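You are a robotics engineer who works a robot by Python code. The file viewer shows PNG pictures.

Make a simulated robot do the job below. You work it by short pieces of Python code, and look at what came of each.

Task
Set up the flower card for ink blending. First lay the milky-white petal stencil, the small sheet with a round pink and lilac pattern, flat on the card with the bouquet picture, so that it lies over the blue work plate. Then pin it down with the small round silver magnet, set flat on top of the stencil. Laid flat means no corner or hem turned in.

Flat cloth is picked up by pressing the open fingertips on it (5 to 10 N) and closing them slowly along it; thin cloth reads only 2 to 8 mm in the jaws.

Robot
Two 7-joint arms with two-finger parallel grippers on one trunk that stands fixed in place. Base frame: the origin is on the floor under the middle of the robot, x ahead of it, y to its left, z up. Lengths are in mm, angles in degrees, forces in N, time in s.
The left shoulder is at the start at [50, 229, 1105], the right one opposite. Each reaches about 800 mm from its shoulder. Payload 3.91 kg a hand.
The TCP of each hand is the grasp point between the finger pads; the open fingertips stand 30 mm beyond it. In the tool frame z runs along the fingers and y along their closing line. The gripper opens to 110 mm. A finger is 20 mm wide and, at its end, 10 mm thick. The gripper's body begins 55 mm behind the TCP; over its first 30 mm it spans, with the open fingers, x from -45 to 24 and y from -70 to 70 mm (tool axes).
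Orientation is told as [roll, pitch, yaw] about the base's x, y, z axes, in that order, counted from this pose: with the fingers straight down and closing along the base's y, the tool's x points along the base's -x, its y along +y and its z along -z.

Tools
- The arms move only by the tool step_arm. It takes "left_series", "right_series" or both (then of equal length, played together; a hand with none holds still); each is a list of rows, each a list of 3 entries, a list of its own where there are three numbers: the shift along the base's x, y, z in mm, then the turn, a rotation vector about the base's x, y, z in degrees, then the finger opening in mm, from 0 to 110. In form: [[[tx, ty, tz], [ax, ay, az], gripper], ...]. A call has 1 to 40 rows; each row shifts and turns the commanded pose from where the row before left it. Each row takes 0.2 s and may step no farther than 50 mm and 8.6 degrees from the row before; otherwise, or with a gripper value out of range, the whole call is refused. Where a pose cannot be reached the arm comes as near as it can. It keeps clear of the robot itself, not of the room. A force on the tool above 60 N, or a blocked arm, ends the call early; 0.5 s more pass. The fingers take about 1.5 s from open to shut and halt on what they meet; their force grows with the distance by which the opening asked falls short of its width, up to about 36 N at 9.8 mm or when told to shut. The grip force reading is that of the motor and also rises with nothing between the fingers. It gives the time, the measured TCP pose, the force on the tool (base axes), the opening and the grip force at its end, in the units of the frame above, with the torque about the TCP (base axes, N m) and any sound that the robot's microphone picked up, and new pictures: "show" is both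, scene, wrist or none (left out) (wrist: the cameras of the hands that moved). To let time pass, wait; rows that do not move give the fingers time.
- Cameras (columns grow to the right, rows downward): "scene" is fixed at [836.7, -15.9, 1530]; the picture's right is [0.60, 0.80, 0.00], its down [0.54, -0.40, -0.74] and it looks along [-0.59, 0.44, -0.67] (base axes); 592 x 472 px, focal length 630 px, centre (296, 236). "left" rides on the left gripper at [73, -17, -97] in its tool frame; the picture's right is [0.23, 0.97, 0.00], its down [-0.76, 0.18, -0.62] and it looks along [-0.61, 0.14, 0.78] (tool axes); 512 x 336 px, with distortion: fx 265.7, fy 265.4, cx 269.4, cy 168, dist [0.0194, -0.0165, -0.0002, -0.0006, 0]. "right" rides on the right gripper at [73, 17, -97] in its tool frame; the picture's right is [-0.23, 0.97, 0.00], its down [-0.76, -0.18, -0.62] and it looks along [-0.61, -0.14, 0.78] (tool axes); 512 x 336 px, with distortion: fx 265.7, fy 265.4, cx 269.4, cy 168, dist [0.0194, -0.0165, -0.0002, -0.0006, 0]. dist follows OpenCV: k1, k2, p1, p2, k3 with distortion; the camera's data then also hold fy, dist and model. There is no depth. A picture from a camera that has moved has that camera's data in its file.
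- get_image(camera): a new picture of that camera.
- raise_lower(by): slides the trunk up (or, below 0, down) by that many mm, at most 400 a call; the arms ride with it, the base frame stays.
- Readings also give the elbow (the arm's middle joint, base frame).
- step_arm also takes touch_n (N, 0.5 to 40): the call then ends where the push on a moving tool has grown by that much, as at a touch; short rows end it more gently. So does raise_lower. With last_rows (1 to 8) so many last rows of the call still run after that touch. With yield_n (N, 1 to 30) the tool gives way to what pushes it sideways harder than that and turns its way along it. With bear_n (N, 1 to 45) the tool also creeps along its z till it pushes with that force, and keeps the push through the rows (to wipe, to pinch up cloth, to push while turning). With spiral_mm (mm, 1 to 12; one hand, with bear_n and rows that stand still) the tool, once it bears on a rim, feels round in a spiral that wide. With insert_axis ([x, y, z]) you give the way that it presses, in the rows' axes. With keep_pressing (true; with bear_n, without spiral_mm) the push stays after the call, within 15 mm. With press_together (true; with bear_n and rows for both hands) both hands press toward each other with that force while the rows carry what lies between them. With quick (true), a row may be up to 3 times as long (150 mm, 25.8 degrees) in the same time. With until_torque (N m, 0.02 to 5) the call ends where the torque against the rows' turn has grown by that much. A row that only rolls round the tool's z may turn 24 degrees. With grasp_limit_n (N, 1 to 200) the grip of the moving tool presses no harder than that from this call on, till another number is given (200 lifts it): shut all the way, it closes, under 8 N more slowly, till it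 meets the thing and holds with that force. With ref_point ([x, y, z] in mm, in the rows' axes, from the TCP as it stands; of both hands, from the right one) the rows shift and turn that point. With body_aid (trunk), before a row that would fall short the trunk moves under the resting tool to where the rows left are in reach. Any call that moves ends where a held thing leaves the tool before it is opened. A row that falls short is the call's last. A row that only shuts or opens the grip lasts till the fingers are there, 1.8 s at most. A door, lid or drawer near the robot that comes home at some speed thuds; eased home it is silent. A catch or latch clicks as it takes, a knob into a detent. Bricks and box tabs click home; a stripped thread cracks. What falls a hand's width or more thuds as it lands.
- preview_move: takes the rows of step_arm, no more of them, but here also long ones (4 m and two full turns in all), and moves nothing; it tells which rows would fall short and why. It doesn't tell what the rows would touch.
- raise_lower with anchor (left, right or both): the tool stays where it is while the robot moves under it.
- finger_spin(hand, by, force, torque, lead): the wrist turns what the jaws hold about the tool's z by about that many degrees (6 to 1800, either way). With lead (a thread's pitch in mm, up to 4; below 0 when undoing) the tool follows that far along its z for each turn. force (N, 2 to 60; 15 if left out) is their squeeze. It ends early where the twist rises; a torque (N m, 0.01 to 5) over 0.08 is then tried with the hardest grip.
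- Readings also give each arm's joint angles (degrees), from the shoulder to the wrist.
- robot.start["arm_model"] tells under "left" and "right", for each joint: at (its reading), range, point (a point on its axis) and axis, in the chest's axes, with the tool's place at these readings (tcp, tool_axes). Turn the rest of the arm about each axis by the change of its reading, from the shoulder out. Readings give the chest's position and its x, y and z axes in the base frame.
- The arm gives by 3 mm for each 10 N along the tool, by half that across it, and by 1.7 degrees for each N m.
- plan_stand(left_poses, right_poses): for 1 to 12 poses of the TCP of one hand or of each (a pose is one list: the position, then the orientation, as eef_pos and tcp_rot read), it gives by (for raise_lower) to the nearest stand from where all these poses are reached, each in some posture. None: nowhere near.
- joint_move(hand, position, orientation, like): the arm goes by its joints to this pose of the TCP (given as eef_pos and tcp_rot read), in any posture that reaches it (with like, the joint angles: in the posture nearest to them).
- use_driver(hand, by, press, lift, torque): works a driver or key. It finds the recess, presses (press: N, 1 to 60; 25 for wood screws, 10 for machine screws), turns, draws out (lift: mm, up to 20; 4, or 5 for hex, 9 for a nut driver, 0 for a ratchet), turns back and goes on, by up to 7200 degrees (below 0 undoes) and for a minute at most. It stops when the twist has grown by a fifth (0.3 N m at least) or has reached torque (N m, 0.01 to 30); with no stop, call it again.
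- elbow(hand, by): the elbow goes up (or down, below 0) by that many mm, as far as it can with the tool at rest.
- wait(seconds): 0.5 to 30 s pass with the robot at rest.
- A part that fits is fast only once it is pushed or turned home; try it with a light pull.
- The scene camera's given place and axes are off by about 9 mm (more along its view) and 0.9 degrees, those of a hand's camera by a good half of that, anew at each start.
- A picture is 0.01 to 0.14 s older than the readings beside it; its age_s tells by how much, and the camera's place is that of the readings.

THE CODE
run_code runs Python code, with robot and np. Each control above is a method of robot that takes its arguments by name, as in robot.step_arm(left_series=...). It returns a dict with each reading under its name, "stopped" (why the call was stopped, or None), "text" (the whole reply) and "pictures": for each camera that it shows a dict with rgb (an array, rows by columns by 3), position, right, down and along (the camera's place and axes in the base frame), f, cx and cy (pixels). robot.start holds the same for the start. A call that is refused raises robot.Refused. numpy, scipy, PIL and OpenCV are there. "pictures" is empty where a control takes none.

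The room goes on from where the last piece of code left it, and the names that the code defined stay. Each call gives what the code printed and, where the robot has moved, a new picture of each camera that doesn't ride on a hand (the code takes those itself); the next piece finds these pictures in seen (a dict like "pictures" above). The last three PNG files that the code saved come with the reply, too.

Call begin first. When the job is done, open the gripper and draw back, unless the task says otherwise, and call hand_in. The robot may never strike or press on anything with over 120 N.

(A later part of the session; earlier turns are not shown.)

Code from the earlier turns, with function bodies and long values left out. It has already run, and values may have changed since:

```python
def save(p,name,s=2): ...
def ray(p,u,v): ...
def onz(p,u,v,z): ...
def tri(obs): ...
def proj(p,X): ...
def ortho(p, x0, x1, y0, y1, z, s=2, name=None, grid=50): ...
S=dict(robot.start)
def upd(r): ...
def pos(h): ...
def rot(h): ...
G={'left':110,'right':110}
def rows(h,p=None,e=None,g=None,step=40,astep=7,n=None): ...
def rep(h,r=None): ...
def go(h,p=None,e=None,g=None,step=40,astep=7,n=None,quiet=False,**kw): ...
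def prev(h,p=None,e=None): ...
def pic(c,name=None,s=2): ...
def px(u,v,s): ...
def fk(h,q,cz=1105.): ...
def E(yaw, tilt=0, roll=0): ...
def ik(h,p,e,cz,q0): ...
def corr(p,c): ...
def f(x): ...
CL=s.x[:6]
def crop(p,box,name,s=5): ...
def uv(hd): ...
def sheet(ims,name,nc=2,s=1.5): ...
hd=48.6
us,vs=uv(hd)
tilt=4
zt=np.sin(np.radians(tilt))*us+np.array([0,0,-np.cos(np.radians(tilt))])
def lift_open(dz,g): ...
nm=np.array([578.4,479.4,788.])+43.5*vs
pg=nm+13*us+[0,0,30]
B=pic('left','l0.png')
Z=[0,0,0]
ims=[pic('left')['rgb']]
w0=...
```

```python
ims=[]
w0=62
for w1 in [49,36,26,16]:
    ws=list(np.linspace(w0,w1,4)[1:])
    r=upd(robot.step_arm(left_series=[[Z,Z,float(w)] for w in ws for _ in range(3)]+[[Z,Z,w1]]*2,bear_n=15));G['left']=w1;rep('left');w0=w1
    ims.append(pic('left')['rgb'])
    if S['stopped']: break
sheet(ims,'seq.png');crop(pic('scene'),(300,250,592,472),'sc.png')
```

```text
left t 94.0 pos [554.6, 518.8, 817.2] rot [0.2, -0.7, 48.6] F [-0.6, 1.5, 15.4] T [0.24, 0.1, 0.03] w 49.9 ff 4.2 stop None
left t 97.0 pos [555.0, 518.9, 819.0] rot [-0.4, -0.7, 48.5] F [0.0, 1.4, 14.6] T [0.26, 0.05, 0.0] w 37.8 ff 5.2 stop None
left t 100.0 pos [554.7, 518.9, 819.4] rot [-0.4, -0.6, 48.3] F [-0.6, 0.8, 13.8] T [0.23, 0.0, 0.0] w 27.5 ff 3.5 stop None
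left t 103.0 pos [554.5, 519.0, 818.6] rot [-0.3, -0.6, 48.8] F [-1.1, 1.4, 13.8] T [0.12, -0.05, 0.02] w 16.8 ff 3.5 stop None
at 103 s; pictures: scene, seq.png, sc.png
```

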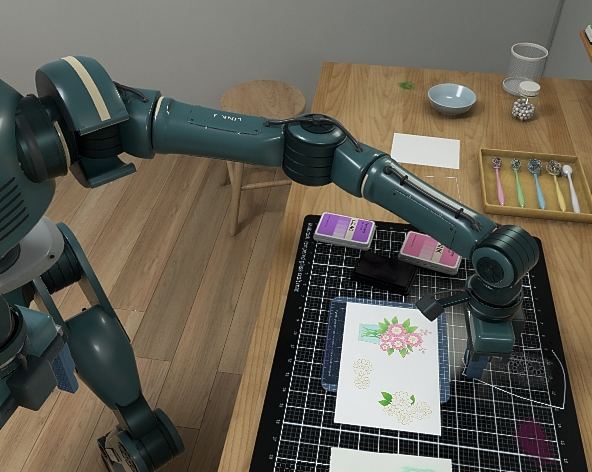

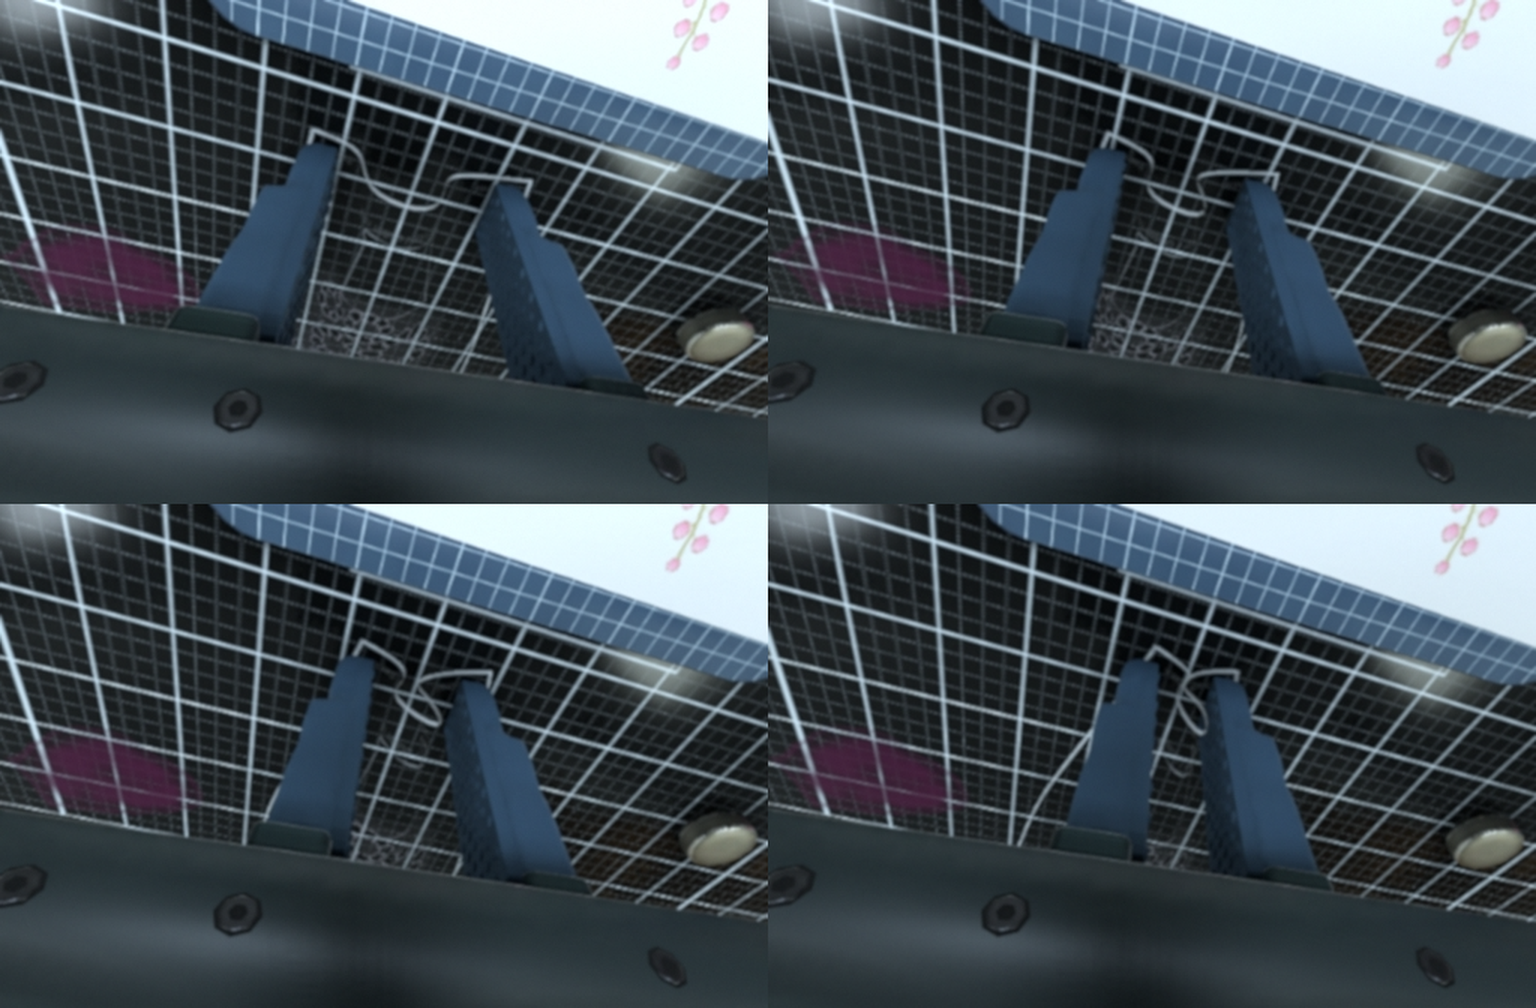

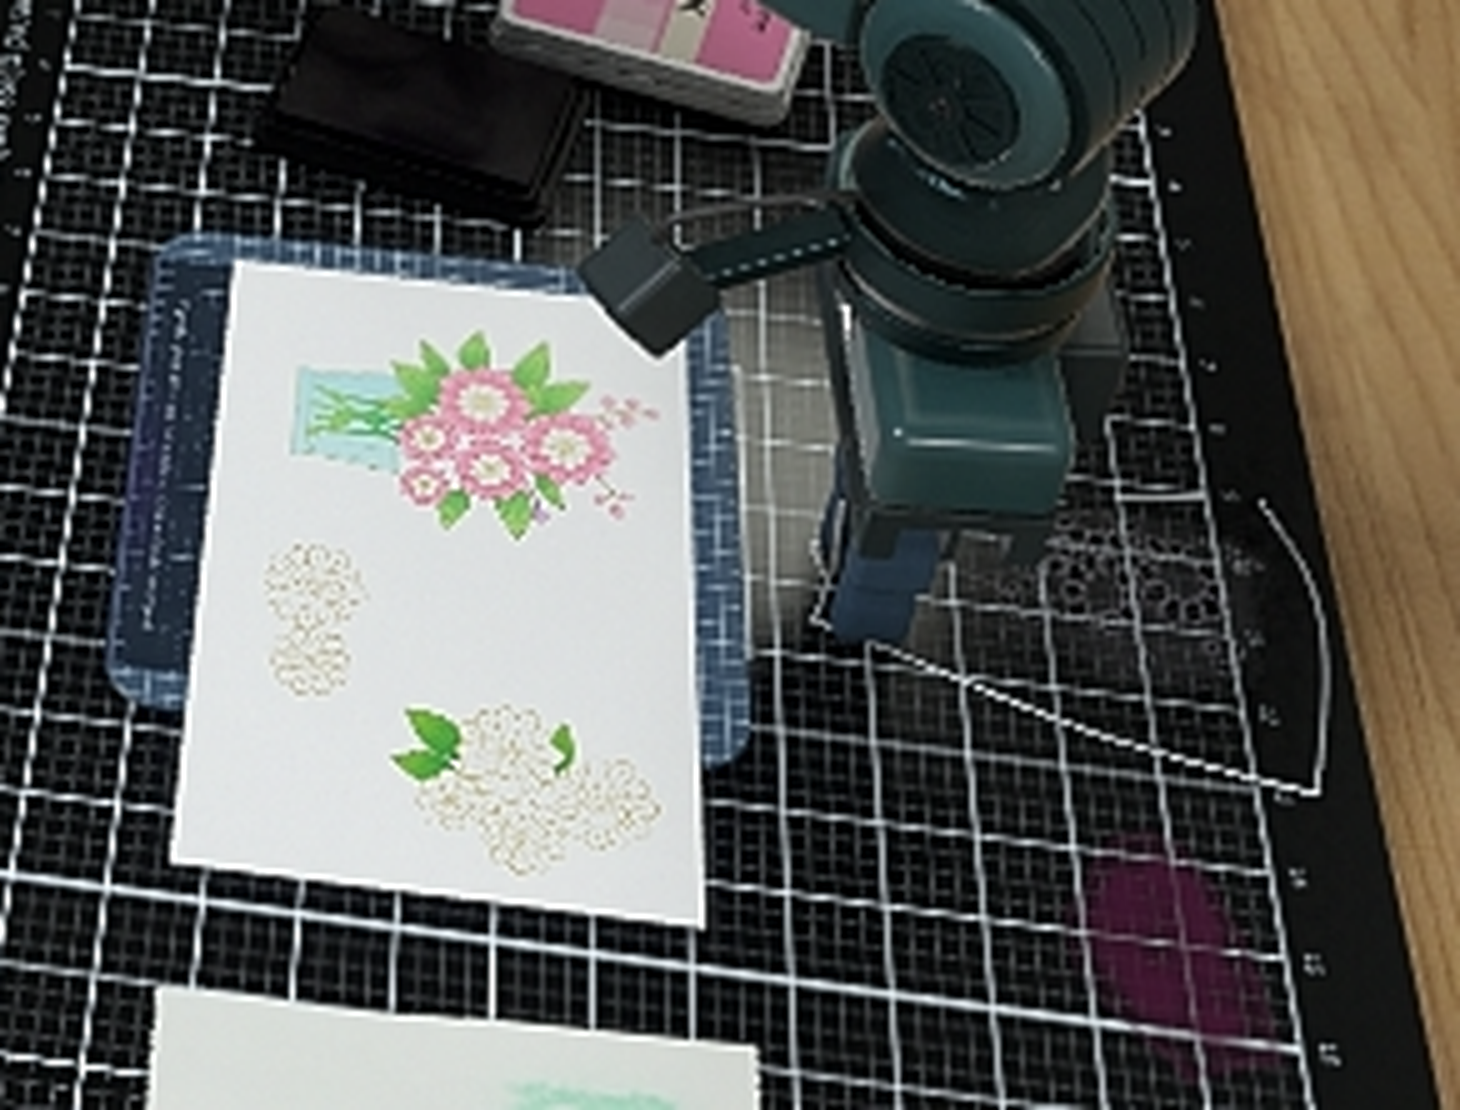

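```python
ims=[]
w0=16
for w1 in [9,3]:
    ws=list(np.linspace(w0,w1,3)[1:])
    r=upd(robot.step_arm(left_series=[[Z,Z,float(w)] for w in ws for _ in range(3)]+[[Z,Z,w1]]*2,bear_n=10));G['left']=w1;rep('left');w0=w1
    ims.append(pic('left')['rgb'][60:220,170:390])
    if S['stopped'] or S['left_finger_force']>8: break
sheet(ims,'seq.png',s=3.5);crop(pic('scene'),(300,250,592,472),'sc.png')
```

```text
left t 105.2 pos [555.3, 518.4, 819.4] rot [-0.5, -0.6, 48.4] F [0.3, 1.0, 11.0] T [0.1, -0.1, 0.02] w 10.7 ff 4.8 stop None
left t 107.5 pos [555.6, 519.1, 818.4] rot [-0.6, -0.5, 48.5] F [-1.3, -0.6, 9.4] T [0.08, -0.05, -0.01] w 4.4 ff 5.2 stop None
at 107 s; pictures: scene, seq.png, sc.png
```

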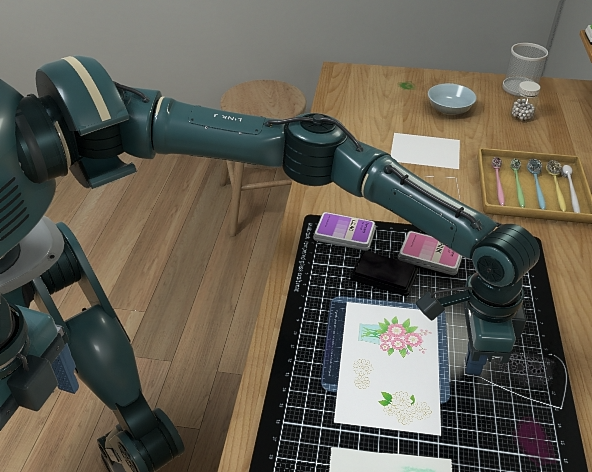

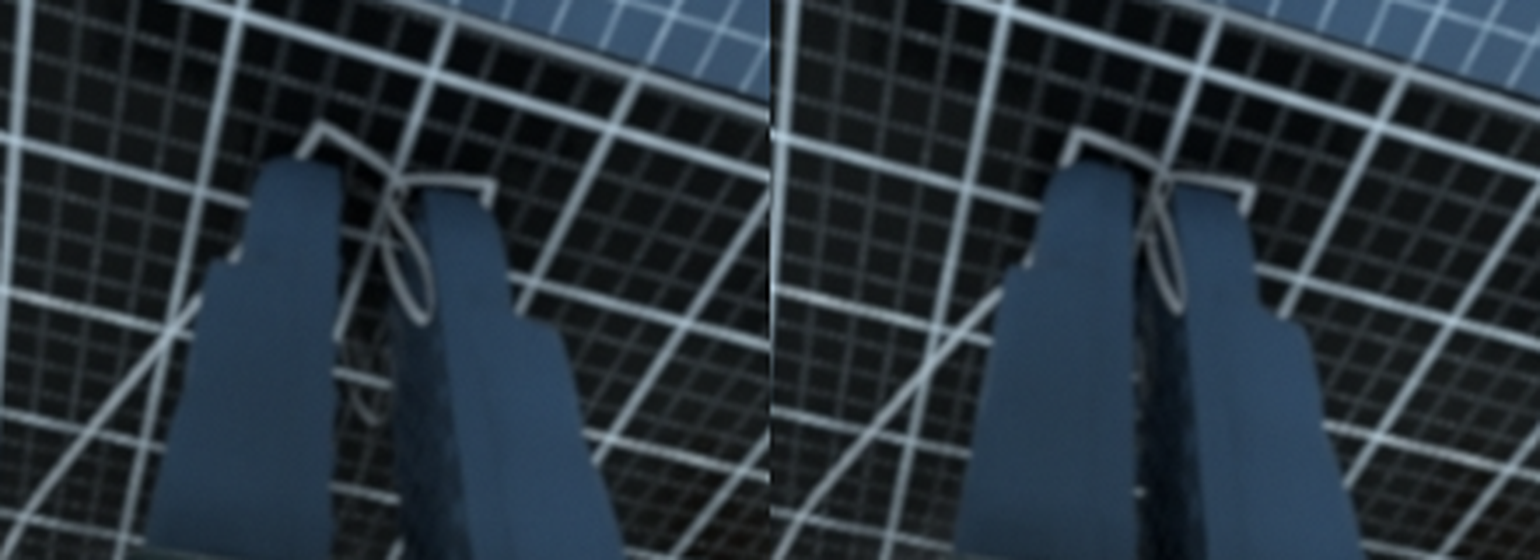

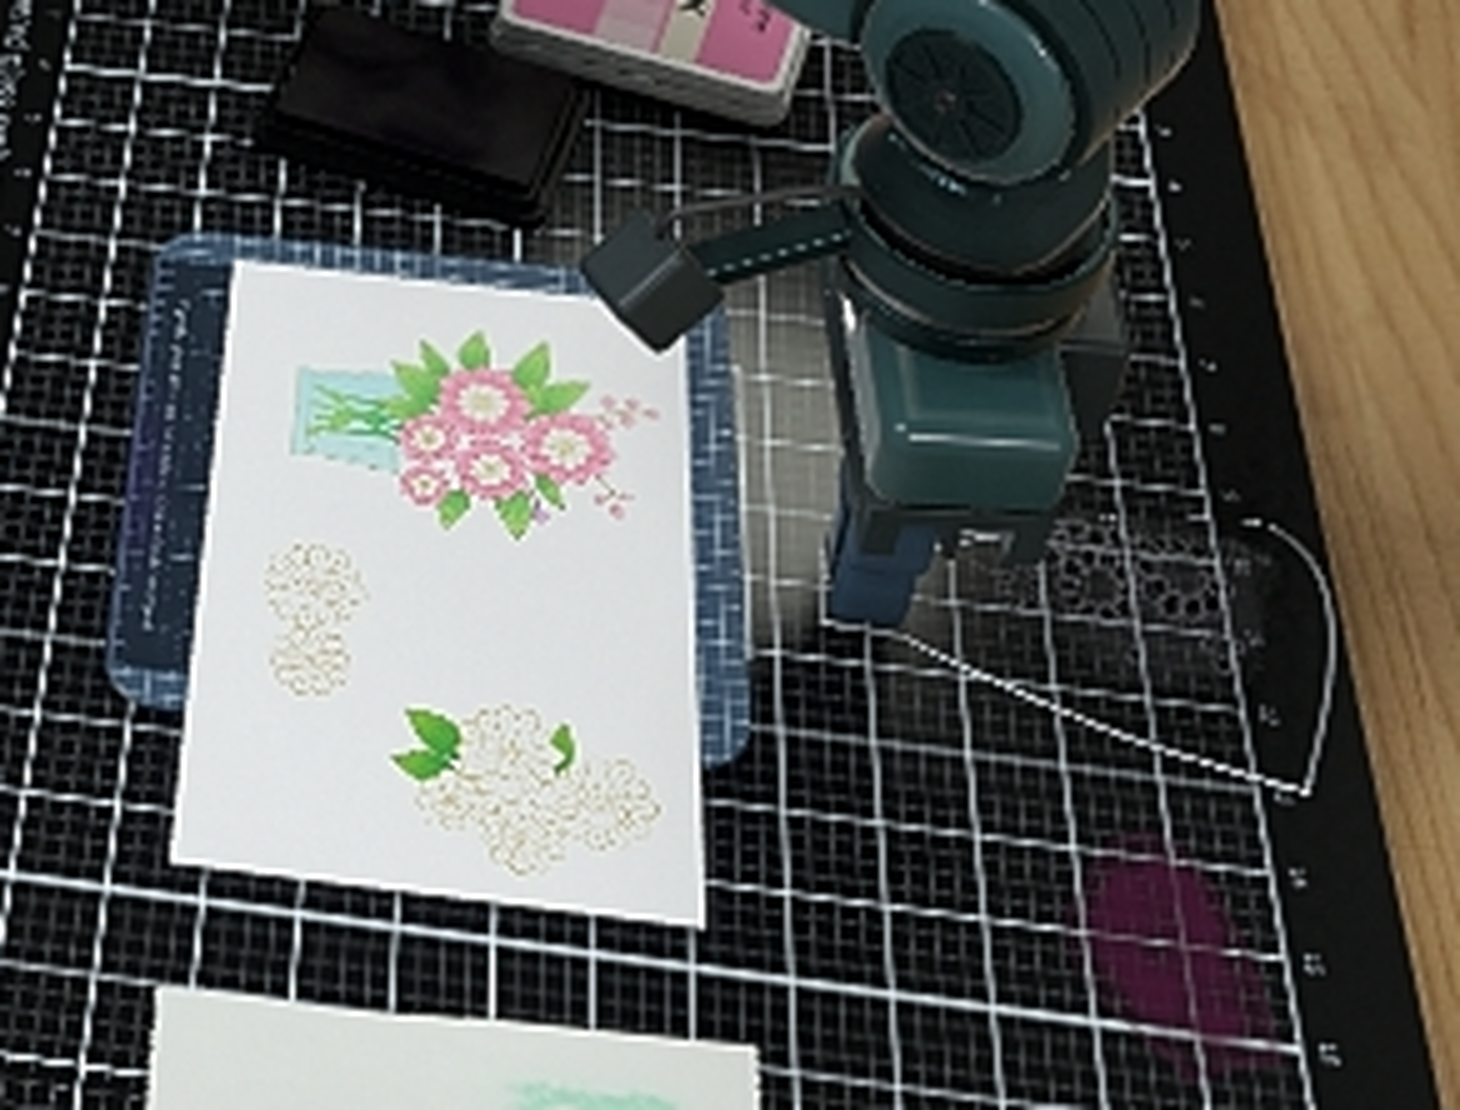

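```python
r=upd(robot.step_arm(left_series=[[[0,0,1.0],Z,3]]*12));rep('left')
ims=[pic('left')['rgb']]
if not S['stopped']:
    r=upd(robot.step_arm(left_series=[[[0,0,2.0],Z,3]]*8));rep('left')
    ims.append(pic('left')['rgb'])
sheet(ims,'seq.png');crop(pic('scene'),(300,250,592,472),'sc.png')
```

```text
left t 110.2 pos [554.7, 516.9, 826.3] rot [-0.4, -0.2, 48.4] F [-0.2, 0.3, 2.9] T [0.04, -0.03, 0.01] w 4.0 ff 2.5 stop None
left t 112.2 pos [554.5, 518.1, 839.6] rot [-0.3, -0.1, 48.3] F [0.2, 0.7, 0.3] T [0.0, 0.05, 0.0] w 3.8 ff 1.8 stop None
at 112 s; pictures: scene, seq.png, sc.png
```

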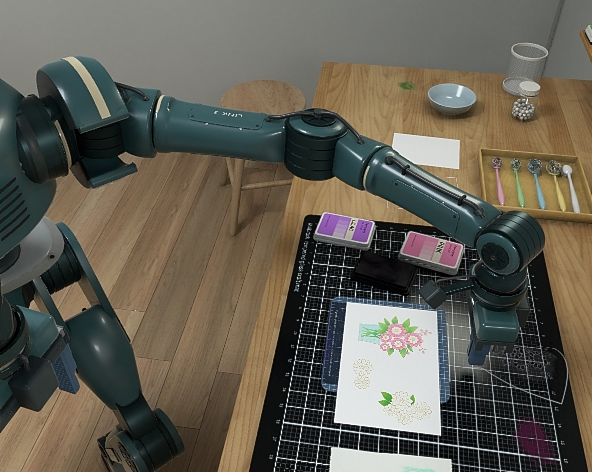

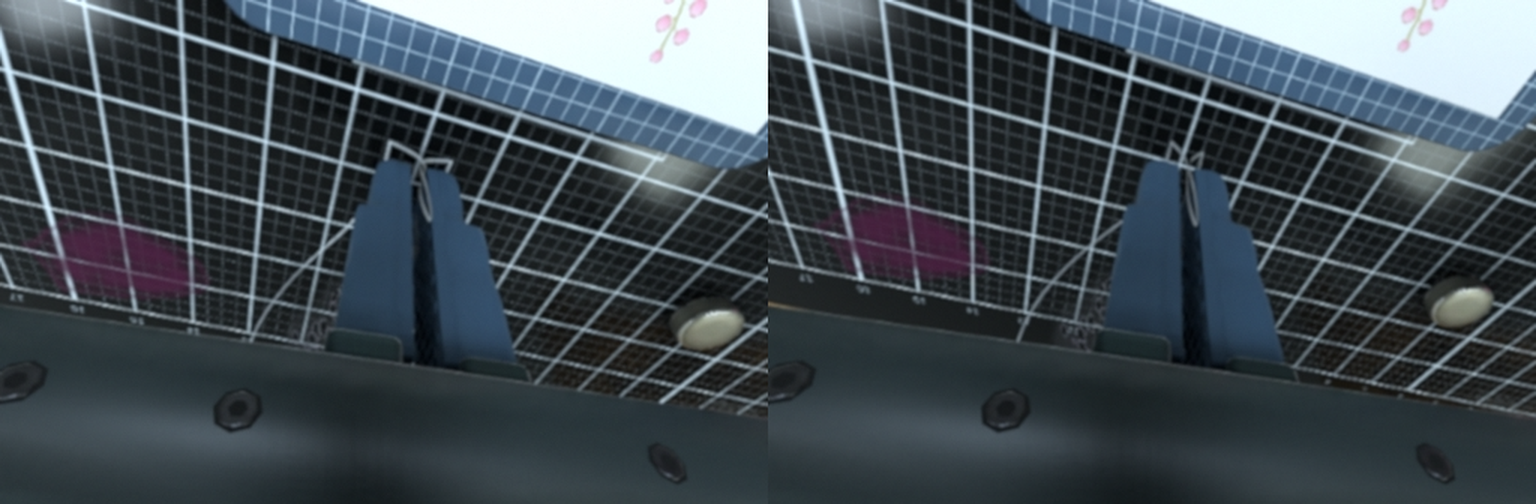

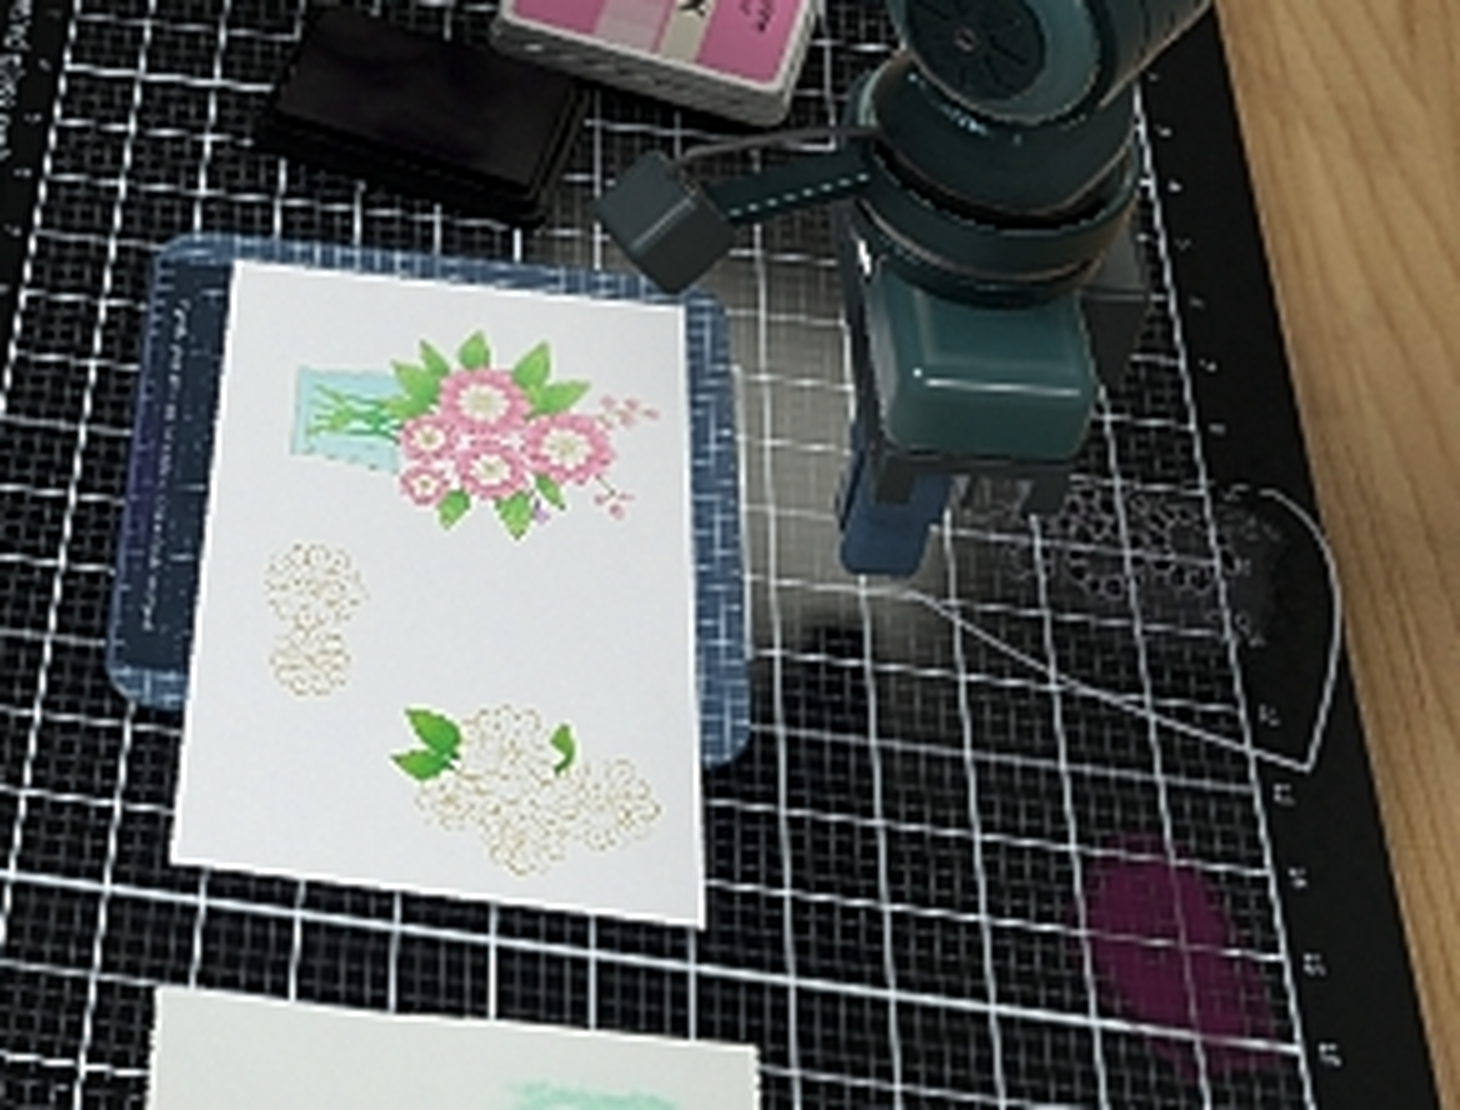

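```python
G['left']=3
go('left',pos('left')+[0,0,20],n=8)
uc,vc=uv(46.3)
tc=np.array([352.6,452.5,0])+70*uc-60*vc
pt=tc-57*uc; print(tc,pt)
ims=[pic('left')['rgb']]
if not S['stopped']:
    go('left',[pt[0],pt[1],860],E(46.1,0),step=7)
ims.append(pic('left')['rgb'])
sheet(ims,'seq.png');crop(pic('scene'),(280,230,572,452),'sc.png')
```

```text
left t 114.1 pos [553.9, 518.2, 859.7] rot [-0.3, -0.1, 48.3] F [-0.4, 0.2, 0.5] T [-0.01, -0.03, 0.01] w 3.8 ff 2.6 stop None
[444.34 461.65   0.  ] [404.96 420.45   0.  ]
left t 119.8 pos [407.4, 419.8, 860.8] rot [0.1, 0.1, 46.5] F [-0.7, -0.7, -0.5] T [0.01, 0.0, -0.01] w 3.6 ff 1.6 stop None
at 120 s; pictures: scene, seq.png, sc.png
```

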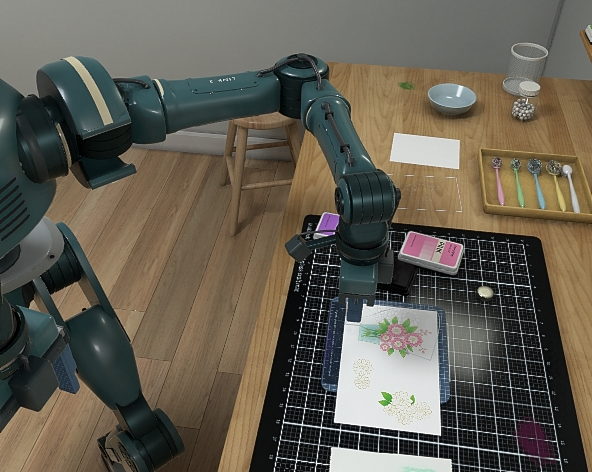

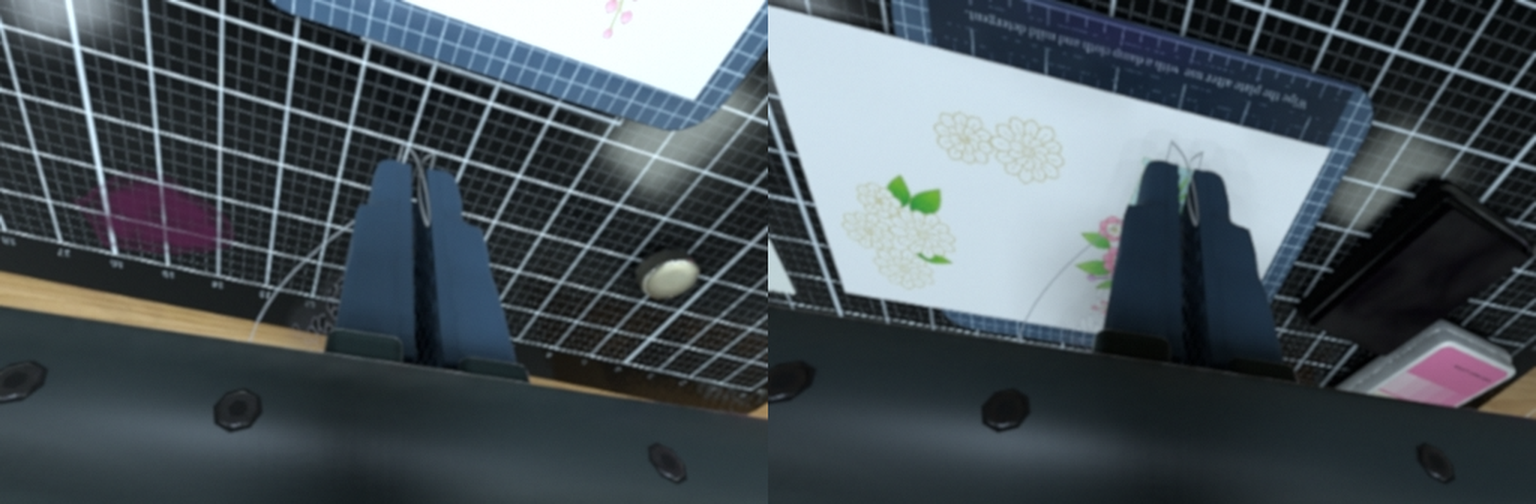

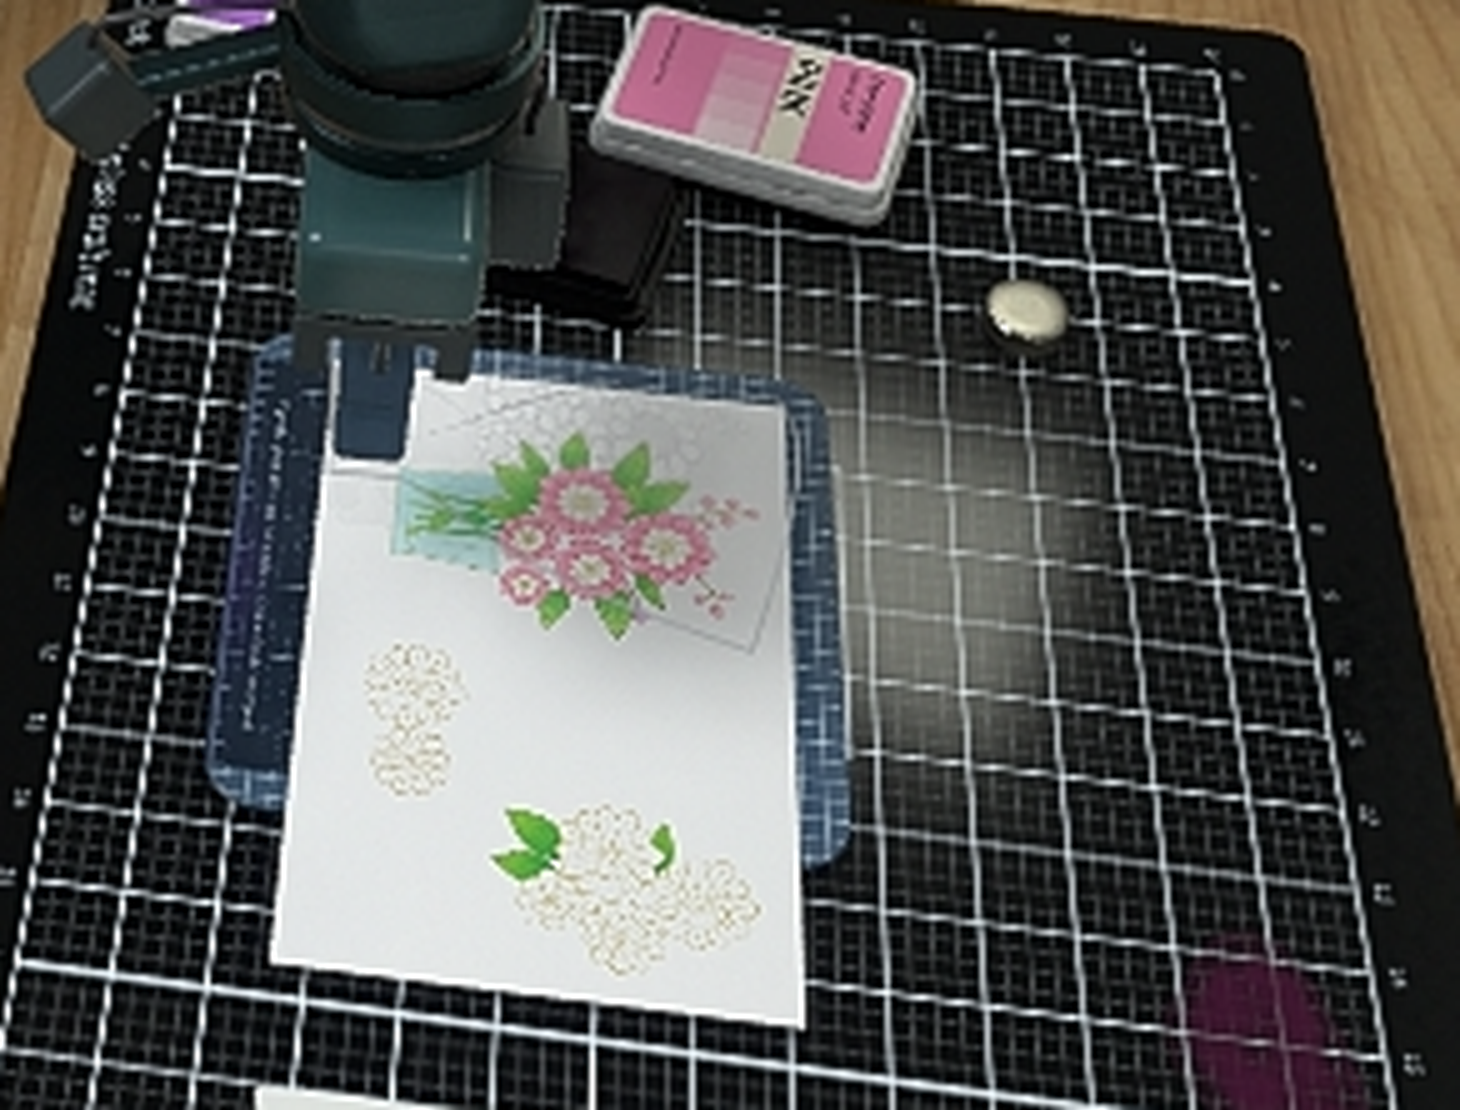

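```python
go('left',[pt[0],pt[1],843],E(46.1,0),n=8)
ims=[pic('left')['rgb'][40:240,140:420]]
for k in range(3):
    r=upd(robot.step_arm(left_series=[[[0,0,-.5],Z,3]]*9,touch_n=4));rep('left')
    ims.append(pic('left')['rgb'][40:240,140:420])
    if S['stopped'] or S['left_force'][2]>5: break
sheet(ims,'seq.png',s=2.6);crop(pic('scene'),(280,230,572,452),'sc.png')
```

```text
left t 121.6 pos [405.0, 421.0, 843.9] rot [0.2, -0.3, 46.3] F [-0.1, 0.9, 0.2] T [0.03, 0.0, 0.05] w 3.6 ff 2.0 stop None
left t 123.7 pos [405.2, 421.4, 837.8] rot [0.2, -0.2, 46.1] F [-0.3, -0.1, 0.0] T [0.01, 0.01, 0.01] w 3.6 ff 2.2 stop None
left t 125.8 pos [404.4, 421.7, 834.0] rot [0.1, -0.3, 46.3] F [0.7, -0.1, 1.5] T [-0.01, 0.0, -0.02] w 3.5 ff 2.1 stop None
left t 127.6 pos [406.0, 420.1, 831.6] rot [0.2, -0.3, 46.1] F [0.7, 0.7, 1.2] T [0.03, 0.01, 0.0] w 4.2 ff 1.6 stop stopped in row 7 (left hand): the held thing left the tool; the commanded pose is now the measured one
at 128 s; pictures: scene, seq.png, sc.png
```

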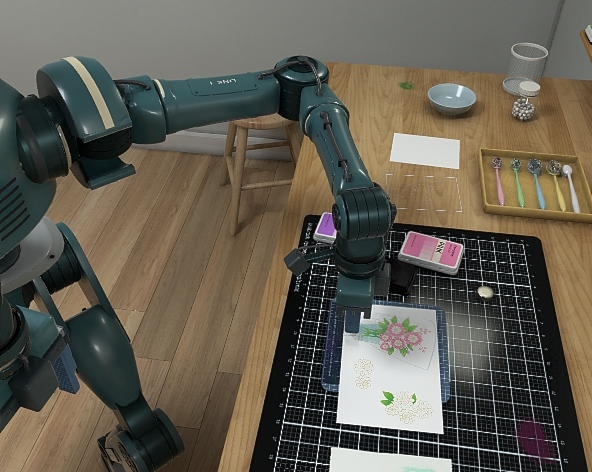

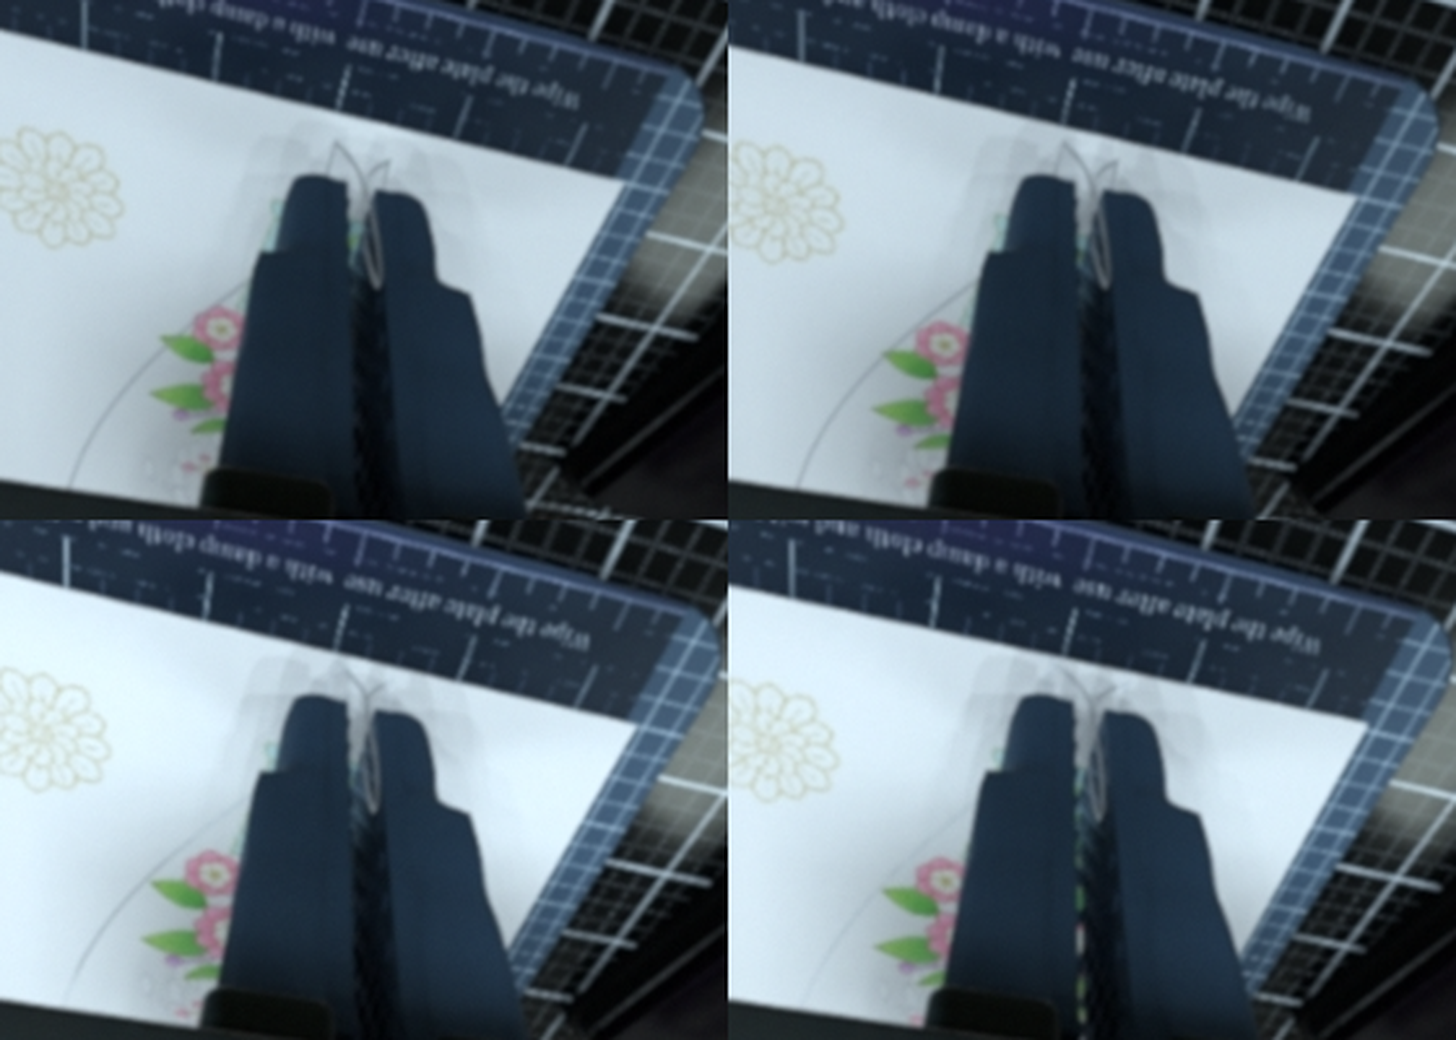

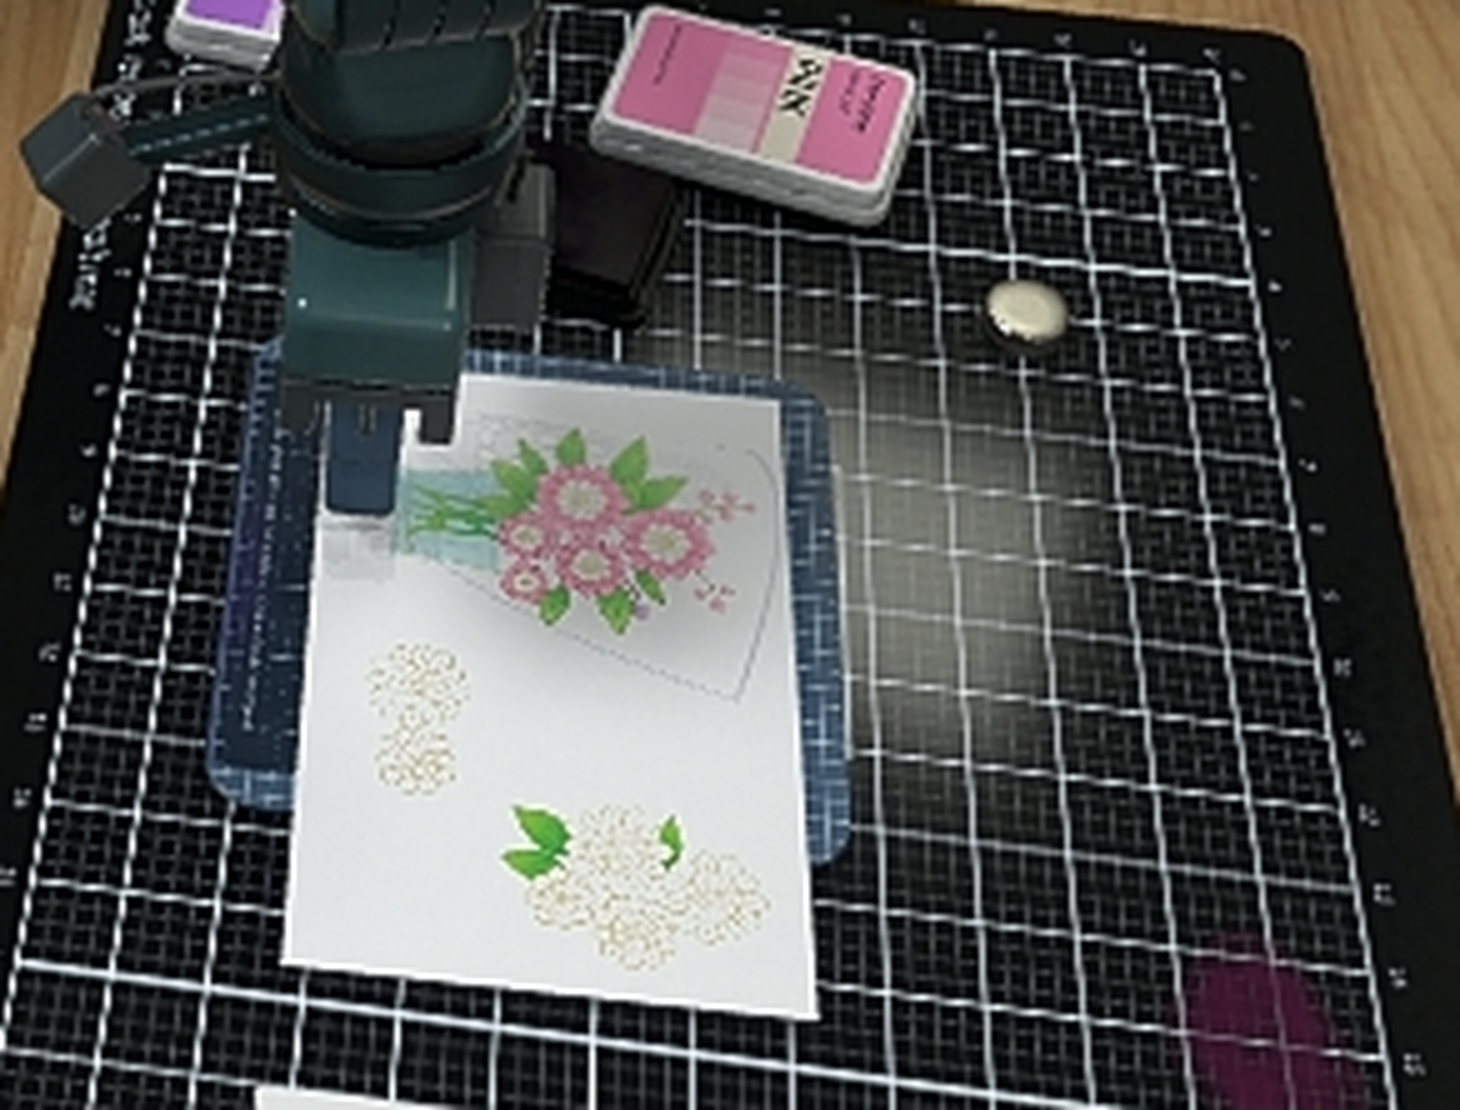

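```python
ims=[]
w0=4
for w1 in [17,30,50,70]:
    n=int(np.ceil((w1-w0)/4.5));ws=list(np.linspace(w0,w1,n+1)[1:])
    r=upd(robot.step_arm(left_series=[[Z,Z,float(w)] for w in ws for _ in range(2)]+[[Z,Z,w1]]*2));G['left']=w1;rep('left');w0=w1
    ims.append(pic('left')['rgb'])
sheet(ims,'seq.png');crop(pic('scene'),(280,230,572,452),'sc.png')
```

```text
left t 129.3 pos [405.8, 420.0, 831.4] rot [0.2, -0.3, 46.1] F [-0.3, -0.3, 0.7] T [0.02, 0.01, -0.01] w 16.9 ff 1.1 stop None
left t 131.5 pos [405.9, 420.1, 831.4] rot [0.2, -0.3, 46.1] F [-0.9, 0.1, 0.6] T [0.03, -0.01, 0.02] w 30.0 ff 0.8 stop None
left t 134.3 pos [405.8, 420.1, 831.4] rot [0.2, -0.3, 46.1] F [-0.3, 0.4, -0.3] T [0.0, -0.01, -0.04] w 50.1 ff 0.1 stop None
left t 136.9 pos [405.8, 420.1, 831.4] rot [0.2, -0.3, 46.1] F [0.4, 0.3, 0.5] T [-0.02, 0.02, 0.02] w 70.4 ff 0.0 stop None
at 137 s; pictures: scene, seq.png, sc.png
```

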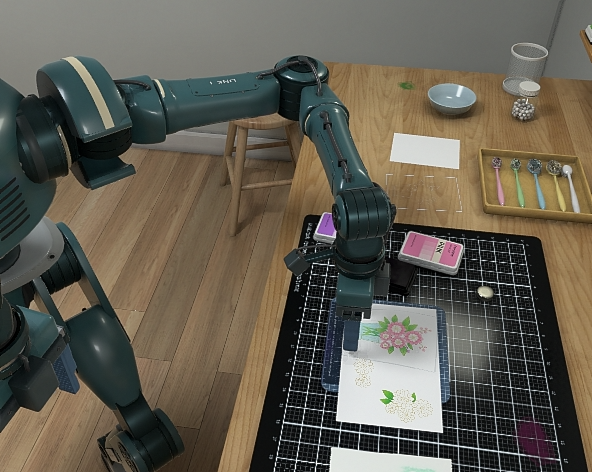

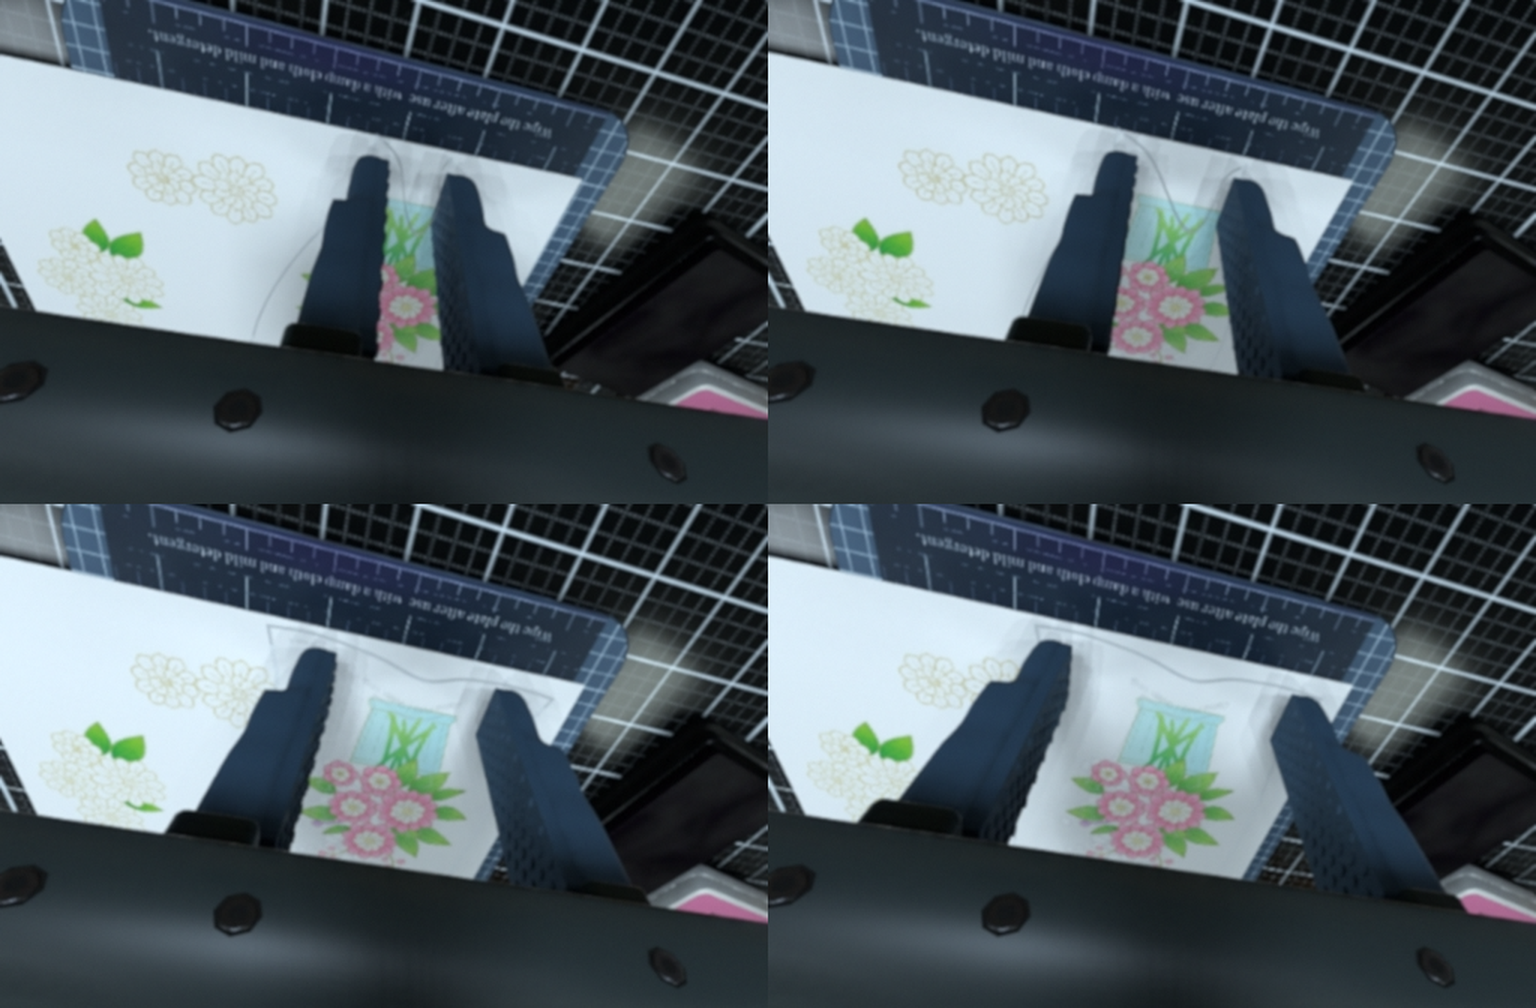

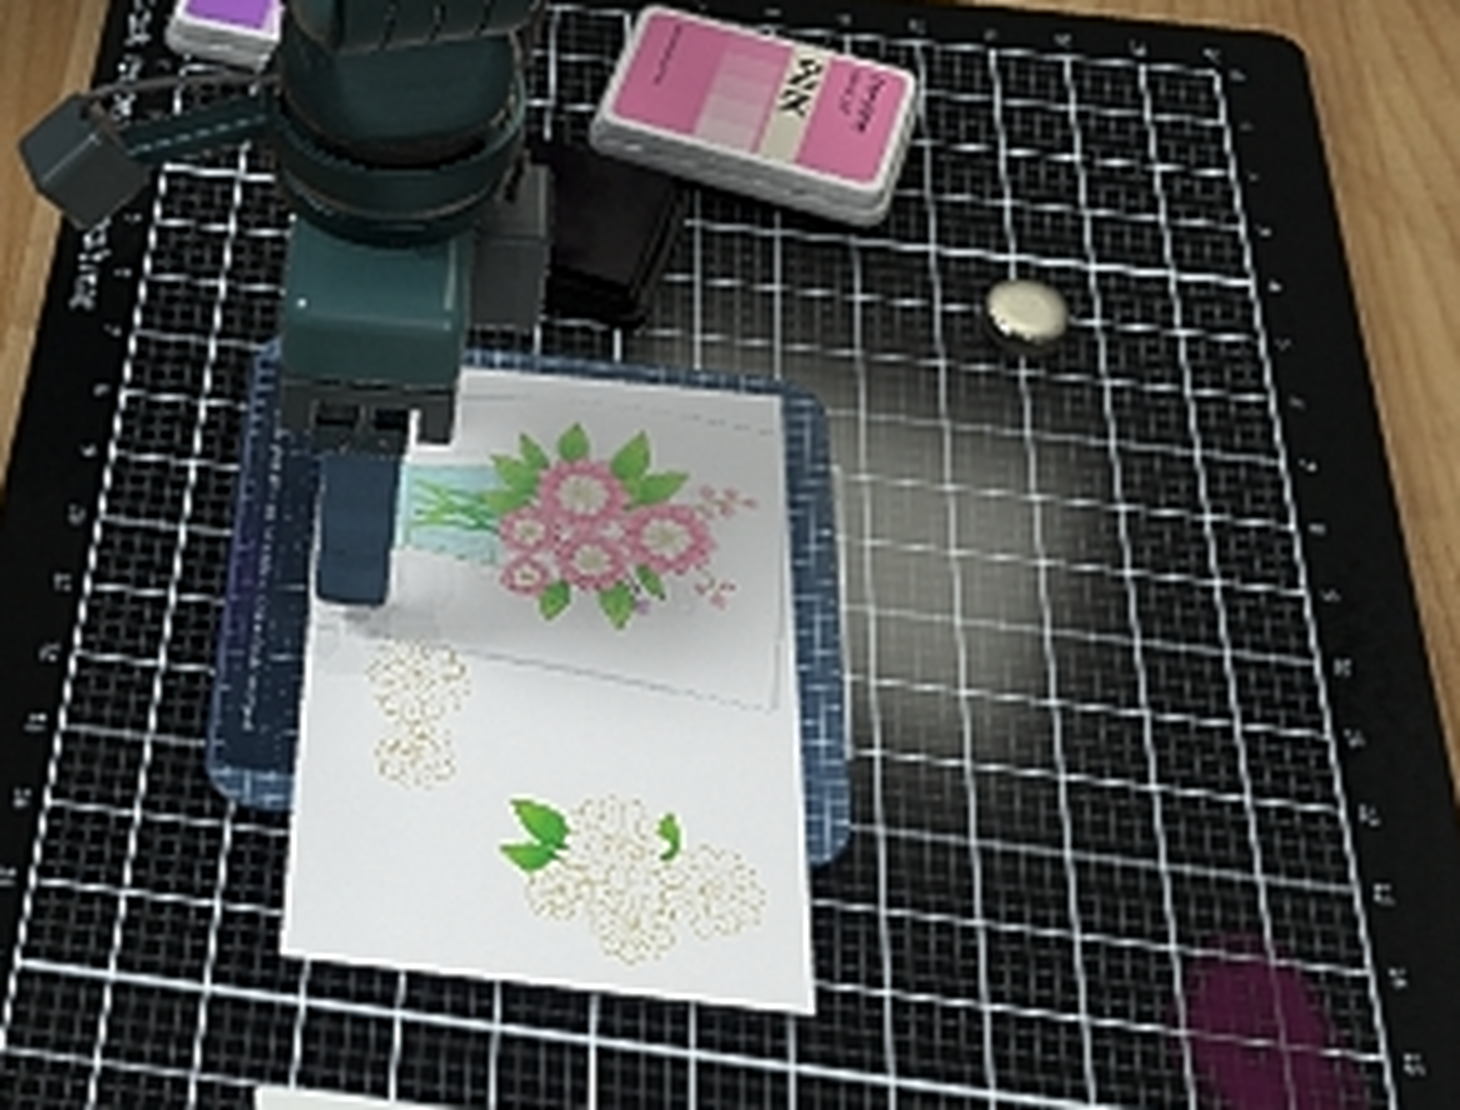

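```python
go('left',pos('left')+[0,0,20],n=6)
go('left',pos('left')+np.array([0,0,25])+20*uc,g=110,n=6)
r=upd(robot.wait(seconds=2))
B1=pic('left','left.png',3)
crop(pic('scene'),(310,280,470,440),'sc.png',8)
```

```text
left t 138.4 pos [403.3, 420.0, 850.6] rot [0.2, -0.3, 46.1] F [0.6, -0.6, -0.1] T [-0.01, -0.02, 0.02] w 70.4 ff 0.1 stop None
left t 140.1 pos [418.4, 434.4, 877.5] rot [0.2, -0.3, 46.1] F [-0.4, 0.1, 0.8] T [0.0, -0.01, -0.01] w 110.1 ff 0.0 stop None
at 142 s; pictures: scene, left.png, sc.png
```

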